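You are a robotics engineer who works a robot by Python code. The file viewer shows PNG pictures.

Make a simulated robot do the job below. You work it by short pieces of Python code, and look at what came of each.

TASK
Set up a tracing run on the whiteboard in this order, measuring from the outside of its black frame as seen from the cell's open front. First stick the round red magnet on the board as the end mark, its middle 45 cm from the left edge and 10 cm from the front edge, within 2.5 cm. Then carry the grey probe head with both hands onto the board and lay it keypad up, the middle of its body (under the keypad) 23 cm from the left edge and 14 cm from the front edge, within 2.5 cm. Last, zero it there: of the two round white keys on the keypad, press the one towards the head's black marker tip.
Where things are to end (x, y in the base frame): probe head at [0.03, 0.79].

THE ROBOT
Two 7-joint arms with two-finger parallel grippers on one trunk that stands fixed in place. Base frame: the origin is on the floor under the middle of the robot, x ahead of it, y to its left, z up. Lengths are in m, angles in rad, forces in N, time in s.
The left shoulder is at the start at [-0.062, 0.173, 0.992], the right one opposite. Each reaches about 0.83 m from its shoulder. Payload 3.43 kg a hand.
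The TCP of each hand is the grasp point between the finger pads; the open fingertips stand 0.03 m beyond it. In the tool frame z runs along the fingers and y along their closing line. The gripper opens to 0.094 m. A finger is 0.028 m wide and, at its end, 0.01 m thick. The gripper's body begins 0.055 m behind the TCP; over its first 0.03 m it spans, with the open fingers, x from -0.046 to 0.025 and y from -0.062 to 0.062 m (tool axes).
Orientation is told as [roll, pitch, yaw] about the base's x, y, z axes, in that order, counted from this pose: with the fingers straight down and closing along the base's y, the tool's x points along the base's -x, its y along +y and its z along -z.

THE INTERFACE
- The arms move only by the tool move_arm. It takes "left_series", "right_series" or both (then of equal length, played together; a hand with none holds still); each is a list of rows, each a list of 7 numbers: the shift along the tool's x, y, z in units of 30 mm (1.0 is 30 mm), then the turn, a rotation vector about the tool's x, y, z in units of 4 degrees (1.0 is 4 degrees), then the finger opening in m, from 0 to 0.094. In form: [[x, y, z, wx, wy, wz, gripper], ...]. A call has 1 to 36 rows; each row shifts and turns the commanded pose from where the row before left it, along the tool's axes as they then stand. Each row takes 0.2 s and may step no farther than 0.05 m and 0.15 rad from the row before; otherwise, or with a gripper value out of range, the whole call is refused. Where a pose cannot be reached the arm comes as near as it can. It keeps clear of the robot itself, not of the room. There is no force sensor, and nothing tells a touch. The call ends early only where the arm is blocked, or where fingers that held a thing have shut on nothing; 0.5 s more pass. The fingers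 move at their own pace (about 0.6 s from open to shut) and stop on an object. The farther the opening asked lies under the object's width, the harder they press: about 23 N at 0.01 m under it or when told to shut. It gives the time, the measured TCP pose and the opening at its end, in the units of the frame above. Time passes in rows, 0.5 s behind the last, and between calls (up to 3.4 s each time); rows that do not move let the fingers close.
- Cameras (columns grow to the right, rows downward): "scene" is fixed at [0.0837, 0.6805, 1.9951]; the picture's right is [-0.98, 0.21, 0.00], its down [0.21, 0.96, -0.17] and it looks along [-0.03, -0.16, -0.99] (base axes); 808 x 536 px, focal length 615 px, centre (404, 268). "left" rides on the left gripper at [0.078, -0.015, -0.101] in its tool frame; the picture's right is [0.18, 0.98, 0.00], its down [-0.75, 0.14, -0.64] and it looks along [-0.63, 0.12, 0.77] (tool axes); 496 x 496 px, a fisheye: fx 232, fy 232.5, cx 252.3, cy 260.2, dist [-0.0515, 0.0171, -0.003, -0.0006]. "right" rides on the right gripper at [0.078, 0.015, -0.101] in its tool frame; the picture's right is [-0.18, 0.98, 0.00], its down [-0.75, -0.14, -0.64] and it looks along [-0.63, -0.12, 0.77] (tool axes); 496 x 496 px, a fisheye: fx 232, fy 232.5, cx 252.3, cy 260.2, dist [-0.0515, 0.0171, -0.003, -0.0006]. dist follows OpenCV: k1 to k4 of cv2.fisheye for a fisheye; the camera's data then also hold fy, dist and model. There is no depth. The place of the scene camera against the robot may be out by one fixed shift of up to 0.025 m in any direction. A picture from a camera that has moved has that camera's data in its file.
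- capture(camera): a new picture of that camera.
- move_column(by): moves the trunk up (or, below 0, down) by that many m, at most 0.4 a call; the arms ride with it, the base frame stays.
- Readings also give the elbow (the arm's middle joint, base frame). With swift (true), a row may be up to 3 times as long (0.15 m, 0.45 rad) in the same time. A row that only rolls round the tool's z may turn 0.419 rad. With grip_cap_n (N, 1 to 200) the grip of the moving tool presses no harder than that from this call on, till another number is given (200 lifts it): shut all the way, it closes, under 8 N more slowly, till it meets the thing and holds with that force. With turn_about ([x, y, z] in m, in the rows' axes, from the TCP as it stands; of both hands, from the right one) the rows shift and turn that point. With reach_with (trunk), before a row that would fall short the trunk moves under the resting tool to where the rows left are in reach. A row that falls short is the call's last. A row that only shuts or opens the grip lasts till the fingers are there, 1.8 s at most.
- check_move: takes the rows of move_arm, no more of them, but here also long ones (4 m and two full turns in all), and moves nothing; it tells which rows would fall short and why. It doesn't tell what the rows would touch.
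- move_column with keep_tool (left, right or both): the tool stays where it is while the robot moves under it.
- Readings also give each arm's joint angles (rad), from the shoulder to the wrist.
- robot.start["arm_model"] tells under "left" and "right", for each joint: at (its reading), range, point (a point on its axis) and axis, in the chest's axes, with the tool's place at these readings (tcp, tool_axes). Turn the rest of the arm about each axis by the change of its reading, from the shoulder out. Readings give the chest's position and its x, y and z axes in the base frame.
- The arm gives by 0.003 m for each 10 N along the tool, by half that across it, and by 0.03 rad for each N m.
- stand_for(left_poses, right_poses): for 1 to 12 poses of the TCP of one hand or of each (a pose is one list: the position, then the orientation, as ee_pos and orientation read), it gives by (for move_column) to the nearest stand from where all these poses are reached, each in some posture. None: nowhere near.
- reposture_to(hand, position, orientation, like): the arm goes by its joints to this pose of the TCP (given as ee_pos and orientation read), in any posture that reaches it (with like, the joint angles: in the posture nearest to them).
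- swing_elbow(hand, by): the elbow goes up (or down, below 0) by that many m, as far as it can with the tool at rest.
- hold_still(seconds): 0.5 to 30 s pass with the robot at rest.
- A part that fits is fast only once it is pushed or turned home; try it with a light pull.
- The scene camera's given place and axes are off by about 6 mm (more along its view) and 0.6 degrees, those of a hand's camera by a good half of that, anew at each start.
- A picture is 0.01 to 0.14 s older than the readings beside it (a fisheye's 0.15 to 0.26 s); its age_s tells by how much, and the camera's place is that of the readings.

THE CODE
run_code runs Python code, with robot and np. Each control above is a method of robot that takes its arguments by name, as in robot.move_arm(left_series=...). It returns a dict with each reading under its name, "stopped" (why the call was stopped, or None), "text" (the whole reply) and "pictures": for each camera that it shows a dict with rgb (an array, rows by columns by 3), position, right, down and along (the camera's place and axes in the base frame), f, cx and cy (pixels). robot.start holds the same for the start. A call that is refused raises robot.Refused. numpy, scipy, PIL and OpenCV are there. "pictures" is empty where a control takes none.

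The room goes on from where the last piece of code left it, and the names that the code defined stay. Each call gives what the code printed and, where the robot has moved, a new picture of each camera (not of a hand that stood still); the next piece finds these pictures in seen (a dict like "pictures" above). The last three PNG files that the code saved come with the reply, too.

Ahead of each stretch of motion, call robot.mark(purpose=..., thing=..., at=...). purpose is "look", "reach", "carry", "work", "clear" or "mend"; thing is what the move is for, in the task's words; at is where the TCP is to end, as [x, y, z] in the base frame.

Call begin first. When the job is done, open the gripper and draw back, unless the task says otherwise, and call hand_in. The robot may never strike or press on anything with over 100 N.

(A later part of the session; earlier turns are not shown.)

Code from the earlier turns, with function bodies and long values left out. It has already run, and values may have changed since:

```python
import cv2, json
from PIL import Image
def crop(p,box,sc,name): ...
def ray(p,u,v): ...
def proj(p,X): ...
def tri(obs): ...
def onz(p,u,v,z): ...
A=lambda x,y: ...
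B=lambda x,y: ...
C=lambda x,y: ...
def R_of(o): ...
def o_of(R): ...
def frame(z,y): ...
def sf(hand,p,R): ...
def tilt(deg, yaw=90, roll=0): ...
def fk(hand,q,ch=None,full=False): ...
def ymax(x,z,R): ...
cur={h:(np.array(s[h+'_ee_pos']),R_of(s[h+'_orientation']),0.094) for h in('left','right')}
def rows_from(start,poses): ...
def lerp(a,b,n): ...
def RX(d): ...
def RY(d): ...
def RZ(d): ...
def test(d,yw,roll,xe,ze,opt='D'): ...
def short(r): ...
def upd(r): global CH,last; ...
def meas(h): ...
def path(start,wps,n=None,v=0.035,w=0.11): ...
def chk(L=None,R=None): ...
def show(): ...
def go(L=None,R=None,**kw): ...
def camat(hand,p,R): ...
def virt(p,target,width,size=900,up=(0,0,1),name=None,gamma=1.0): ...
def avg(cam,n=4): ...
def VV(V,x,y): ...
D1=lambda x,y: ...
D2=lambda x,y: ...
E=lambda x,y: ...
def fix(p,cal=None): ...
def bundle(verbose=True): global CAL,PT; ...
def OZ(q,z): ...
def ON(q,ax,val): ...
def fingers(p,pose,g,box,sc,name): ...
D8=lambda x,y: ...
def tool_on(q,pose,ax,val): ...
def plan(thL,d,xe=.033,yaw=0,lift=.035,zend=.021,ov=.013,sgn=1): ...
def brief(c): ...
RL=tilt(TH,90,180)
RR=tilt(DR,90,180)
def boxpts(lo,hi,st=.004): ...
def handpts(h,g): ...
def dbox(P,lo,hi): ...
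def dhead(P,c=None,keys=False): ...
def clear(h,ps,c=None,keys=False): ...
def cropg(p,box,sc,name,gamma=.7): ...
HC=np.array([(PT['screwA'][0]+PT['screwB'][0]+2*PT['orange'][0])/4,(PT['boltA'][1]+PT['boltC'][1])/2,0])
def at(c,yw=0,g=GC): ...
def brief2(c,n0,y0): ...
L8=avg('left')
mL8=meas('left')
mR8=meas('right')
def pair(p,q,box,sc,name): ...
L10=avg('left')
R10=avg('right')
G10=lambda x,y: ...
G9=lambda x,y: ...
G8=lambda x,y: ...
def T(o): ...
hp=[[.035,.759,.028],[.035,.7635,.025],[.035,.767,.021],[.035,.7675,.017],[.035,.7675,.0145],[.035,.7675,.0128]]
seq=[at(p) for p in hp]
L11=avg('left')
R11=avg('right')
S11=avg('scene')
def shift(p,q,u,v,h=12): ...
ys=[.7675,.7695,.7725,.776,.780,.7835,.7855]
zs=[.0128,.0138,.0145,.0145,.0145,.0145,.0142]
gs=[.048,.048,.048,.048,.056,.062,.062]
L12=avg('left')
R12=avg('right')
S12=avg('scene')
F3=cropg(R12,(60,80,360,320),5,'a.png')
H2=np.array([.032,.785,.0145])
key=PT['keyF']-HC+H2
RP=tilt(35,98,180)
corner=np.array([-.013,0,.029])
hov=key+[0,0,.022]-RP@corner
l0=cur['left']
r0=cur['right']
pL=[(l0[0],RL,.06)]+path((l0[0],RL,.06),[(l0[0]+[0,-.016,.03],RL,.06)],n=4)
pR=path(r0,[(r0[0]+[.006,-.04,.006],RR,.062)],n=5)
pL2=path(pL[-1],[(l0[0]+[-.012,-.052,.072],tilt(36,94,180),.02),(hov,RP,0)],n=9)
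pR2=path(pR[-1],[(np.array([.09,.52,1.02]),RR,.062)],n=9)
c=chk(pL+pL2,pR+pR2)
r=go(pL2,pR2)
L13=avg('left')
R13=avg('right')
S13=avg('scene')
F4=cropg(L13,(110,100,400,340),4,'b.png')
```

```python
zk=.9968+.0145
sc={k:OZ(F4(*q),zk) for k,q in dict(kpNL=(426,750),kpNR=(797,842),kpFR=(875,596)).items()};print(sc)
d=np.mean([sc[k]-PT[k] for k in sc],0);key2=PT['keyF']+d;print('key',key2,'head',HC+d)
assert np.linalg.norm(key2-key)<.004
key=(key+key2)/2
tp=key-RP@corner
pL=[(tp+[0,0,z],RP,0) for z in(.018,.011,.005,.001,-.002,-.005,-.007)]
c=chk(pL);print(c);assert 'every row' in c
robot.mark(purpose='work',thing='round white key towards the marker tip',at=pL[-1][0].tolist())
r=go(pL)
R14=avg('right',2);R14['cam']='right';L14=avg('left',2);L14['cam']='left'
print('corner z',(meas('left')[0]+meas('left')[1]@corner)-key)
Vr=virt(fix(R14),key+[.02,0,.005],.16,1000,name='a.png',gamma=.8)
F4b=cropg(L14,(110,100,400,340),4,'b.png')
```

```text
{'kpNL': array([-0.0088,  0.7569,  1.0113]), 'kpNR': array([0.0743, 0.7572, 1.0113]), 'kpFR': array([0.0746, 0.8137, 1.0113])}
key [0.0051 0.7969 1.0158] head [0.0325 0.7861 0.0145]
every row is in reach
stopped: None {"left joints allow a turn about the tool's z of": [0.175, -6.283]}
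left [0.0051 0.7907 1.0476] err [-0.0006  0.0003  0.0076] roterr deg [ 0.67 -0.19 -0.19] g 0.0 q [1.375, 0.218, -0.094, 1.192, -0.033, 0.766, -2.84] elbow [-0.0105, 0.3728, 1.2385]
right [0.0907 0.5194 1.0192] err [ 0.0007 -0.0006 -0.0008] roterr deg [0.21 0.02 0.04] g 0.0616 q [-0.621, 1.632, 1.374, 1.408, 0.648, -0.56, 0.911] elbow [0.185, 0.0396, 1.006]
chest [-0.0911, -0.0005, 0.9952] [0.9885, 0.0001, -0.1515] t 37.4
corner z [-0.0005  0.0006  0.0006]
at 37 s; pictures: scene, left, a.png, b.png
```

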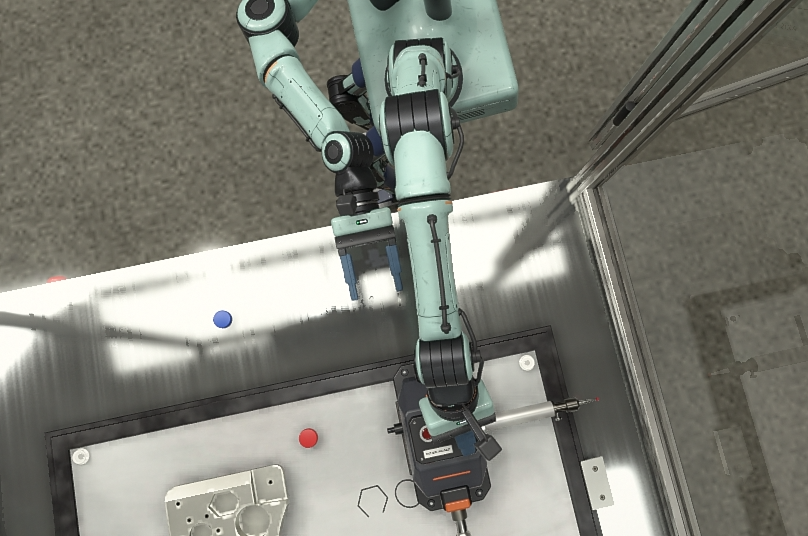

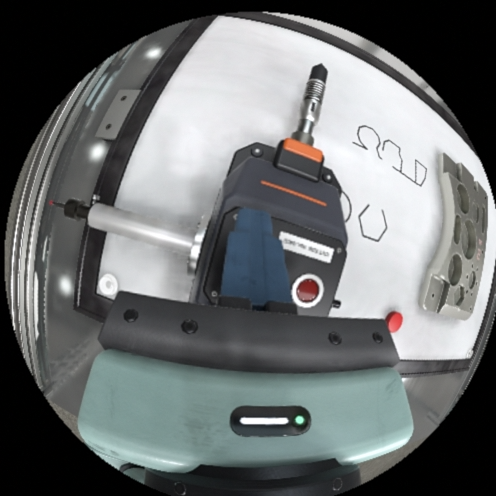

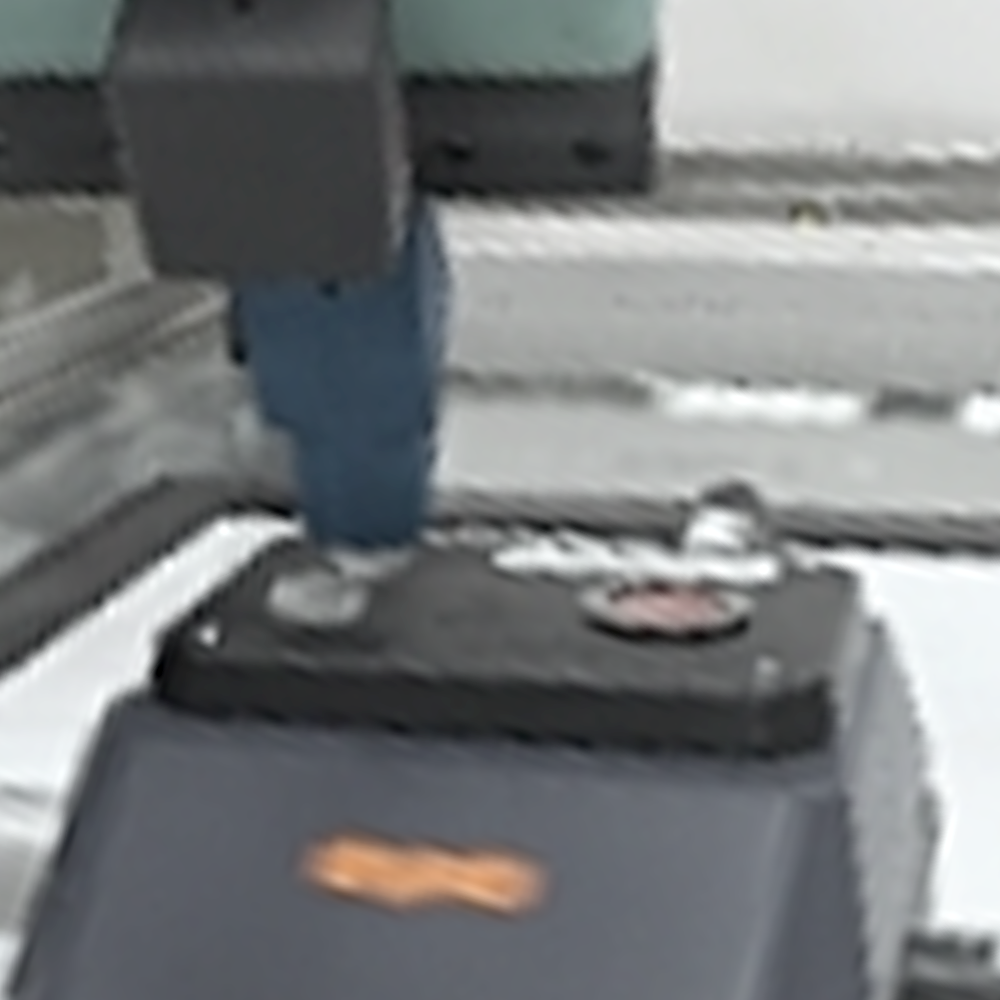

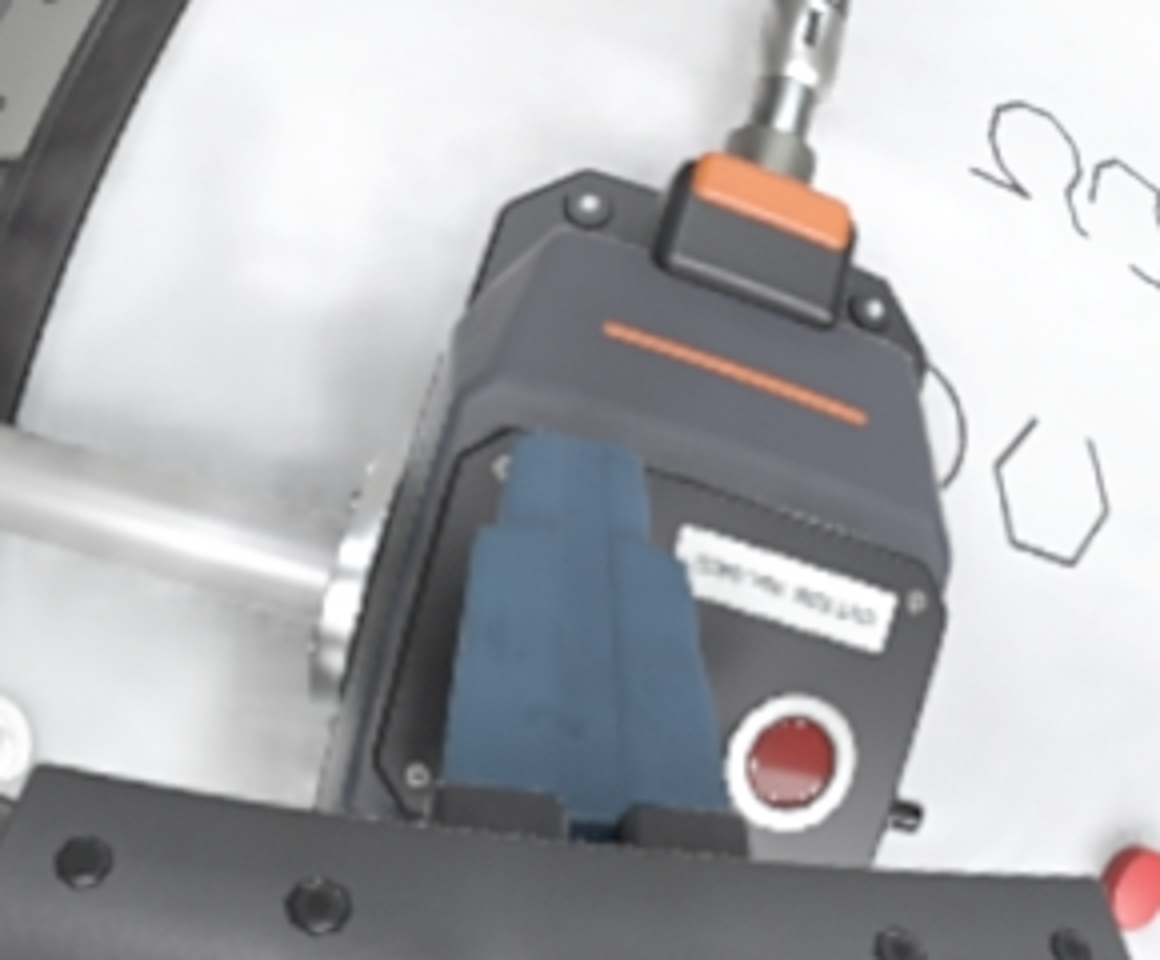

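```python
Va=virt(fix(R13),key+[.02,0,0],.14,800,gamma=.7);Vb=virt(fix(R14),key+[.02,0,0],.14,800,gamma=.7)
ga=cv2.cvtColor(Va['rgb'],cv2.COLOR_RGB2GRAY);gb=cv2.cvtColor(Vb['rgb'],cv2.COLOR_RGB2GRAY)
mm=cv2.minMaxLoc(cv2.matchTemplate(gb,ga[420:740,90:730],cv2.TM_CCOEFF_NORMED));dx,dy=mm[3][0]-90,mm[3][1]-420;print(dx,dy)
b=cv2.warpAffine(Vb['rgb'],np.float32([[1,0,-dx],[0,1,-dy]]),(800,800))
im=np.hstack([Va['rgb'][220:560,110:480],b[220:560,110:480]]);im=cv2.resize(im,None,fx=2,fy=2)
for y in range(0,680,40): cv2.line(im,(700,y),(780,y),(255,255,0),1)
Image.fromarray(im).save('a.png')
for y in range(350,440,4): print(y,Va['rgb'][y,290:320].mean((0,1)).round(),b[y,290:320].mean(0).round())
```

```text
-12 11
350 166.0 [58. 76. 89.]
354 144.0 [57. 75. 89.]
358 125.0 [57. 74. 88.]
362 116.0 [56. 73. 87.]
366 110.0 [55. 72. 86.]
370 97.0 [54. 71. 86.]
374 74.0 [54. 70. 85.]
378 60.0 [53. 69. 83.]
382 83.0 [51. 68. 81.]
386 129.0 [50. 66. 79.]
390 174.0 [48. 63. 76.]
394 205.0 [45. 60. 73.]
398 219.0 [44. 58. 70.]
402 217.0 [54. 66. 75.]
406 198.0 [79. 87. 93.]
410 168.0 [106. 112. 116.]
414 140.0 [126. 130. 132.]
418 121.0 [135. 138. 140.]
422 108.0 [136. 138. 138.]
426 98.0 [130. 131. 131.]
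430 92.0 [116. 116. 117.]
434 90.0 [ 98.  99. 100.]
438 92.0 [85. 86. 87.]
at 37 s; pictures: a.png
```

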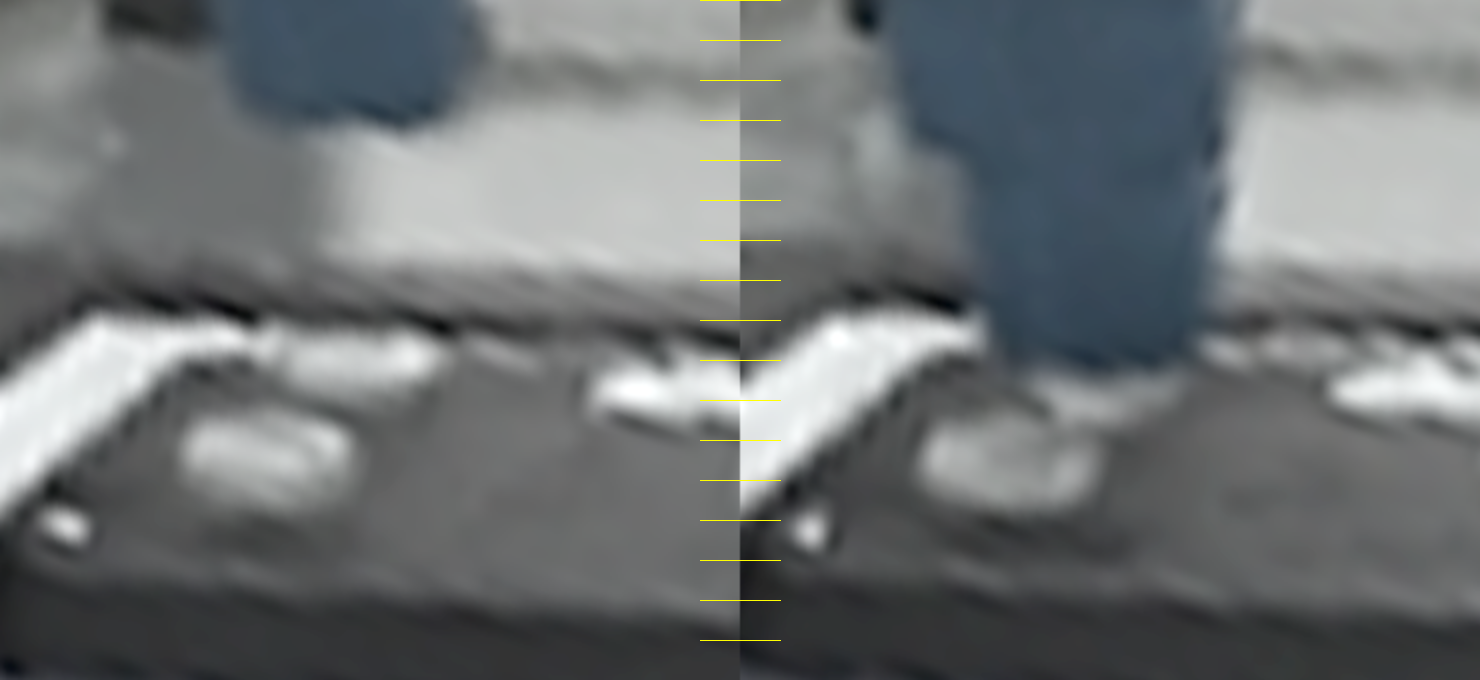

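```python
p0=cur['left'][0]
end=np.array([0.0,.63,1.17])
pL=path(cur['left'],[(p0+[0,-.001,.035],RP,0),(p0+[-.002,-.06,.09],RP,.05),(end,RP,.09)],v=.028)
c=chk(pL);print(len(pL),c);assert 'every row' in c
robot.mark(purpose='clear',thing='grey probe head',at=end.tolist())
r=go(pL)
S15=avg('scene');S15['cam']='scene';L15=avg('left');L15['cam']='left';R15=avg('right');R15['cam']='right'
F5=cropg(S15,(280,300,620,536),4,'a.png',.9)
F6=cropg(L15,(80,40,440,300),4,'b.png',.9)
Image.fromarray(R15['rgb']).save('c.png')
```

```text
10 every row is in reach
stopped: None {"left joints allow a turn about the tool's z of": [0.698, -6.109]}
left [0.0002 0.6303 1.1722] err [0.0002 0.0003 0.0022] roterr deg [ 0.09 -0.18 -0.18] g 0.0898 q [1.393, -0.326, -0.037, 1.555, -0.093, 0.958, -2.815] elbow [-0.0259, 0.2164, 1.3115]
right [0.0915 0.5208 1.0188] err [ 0.0015  0.0008 -0.0012] roterr deg [0.21 0.02 0.04] g 0.0616 q [-0.62, 1.635, 1.374, 1.41, 0.642, -0.56, 0.913] elbow [0.185, 0.0396, 1.006]
chest [-0.0905, 0.0009, 0.9971] [0.9886, 0.0, -0.1509] t 39.8
at 40 s; pictures: scene, left, a.png, b.png, c.png
```

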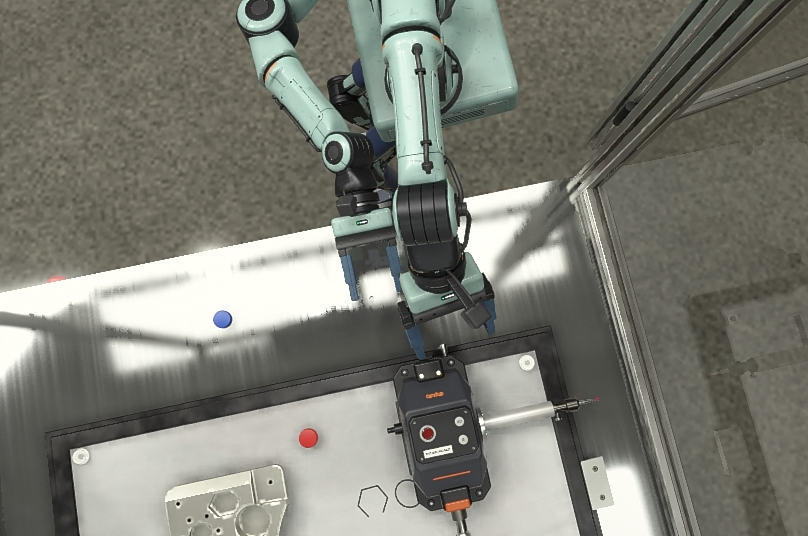

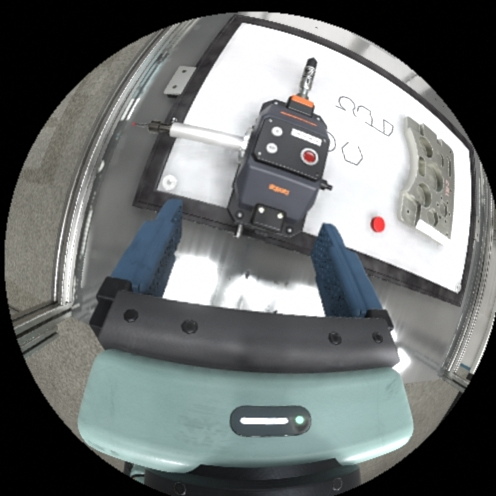

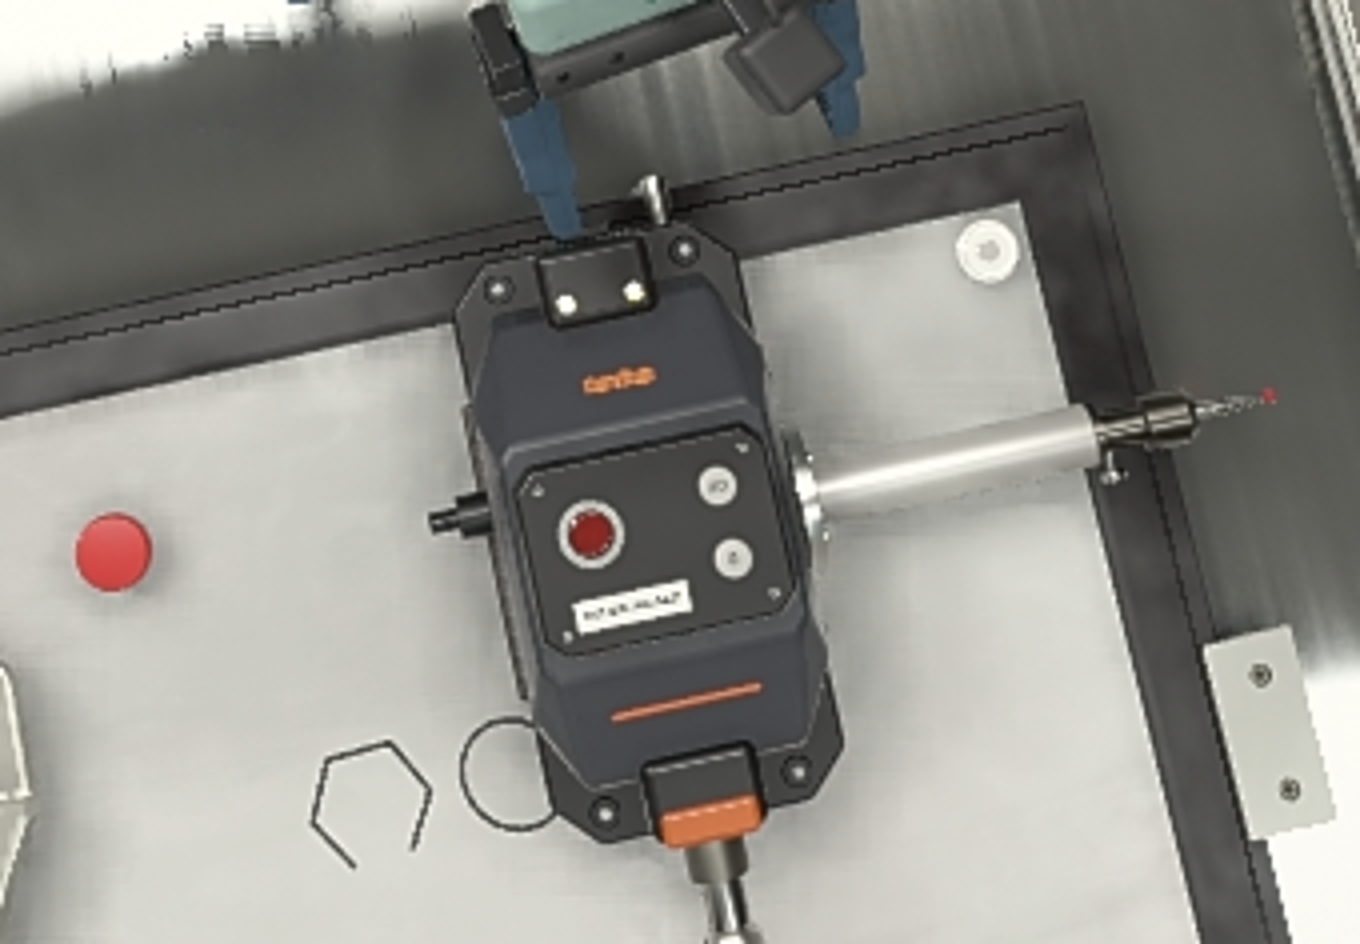

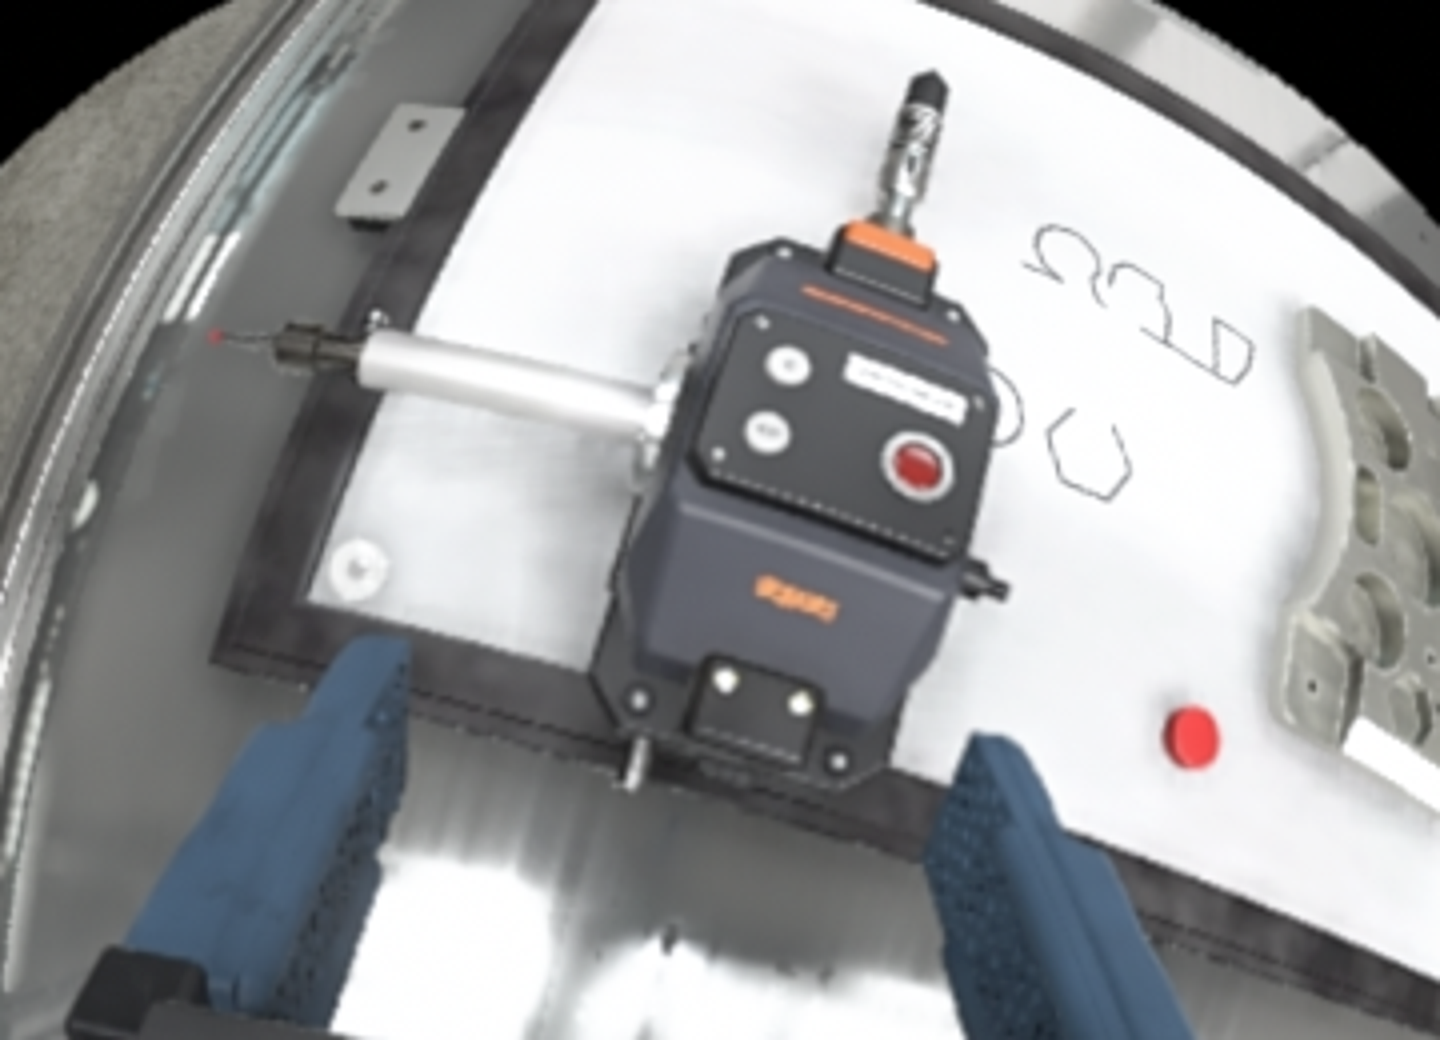

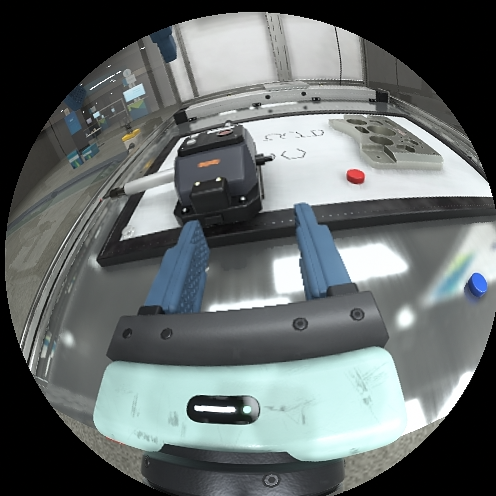

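```python
FL=OZ(F5(1083,102),.917);FR=OZ(C(90,866),.917);ex=(FR-FL)/np.linalg.norm(FR-FL);ey=np.cross([0,0,1],ex)
h=np.mean([OZ(F5(*q),.951) for q in((498,289),(685,249),(605,814),(798,772))],0);mg=OZ(F5(112,552),.924)
for n,p in(('head',h),('magnet',mg)): print(n,p,'from left %.3f from front %.3f'%((p-FL)@ex,(p-FL)@ey))
print('bolt heights',[T([F5(*a),F6(*b)])[0][2].round(4) for a,b in(((498,289),(838,762)),((685,249),(638,699)),((605,814),(953,315)),((798,772),(783,251)))])
```

```text
head [0.0317 0.7857 0.951 ] from left 0.229 from front 0.134
magnet [0.2551 0.7532 0.924 ] from left 0.452 from front 0.100
bolt heights [np.float64(0.9483), np.float64(0.9468), np.float64(0.9466), np.float64(0.9464)]
at 40 s; pictures: none, as the robot has not moved
```

Request:
hand_in()

```text
Handed in.
```

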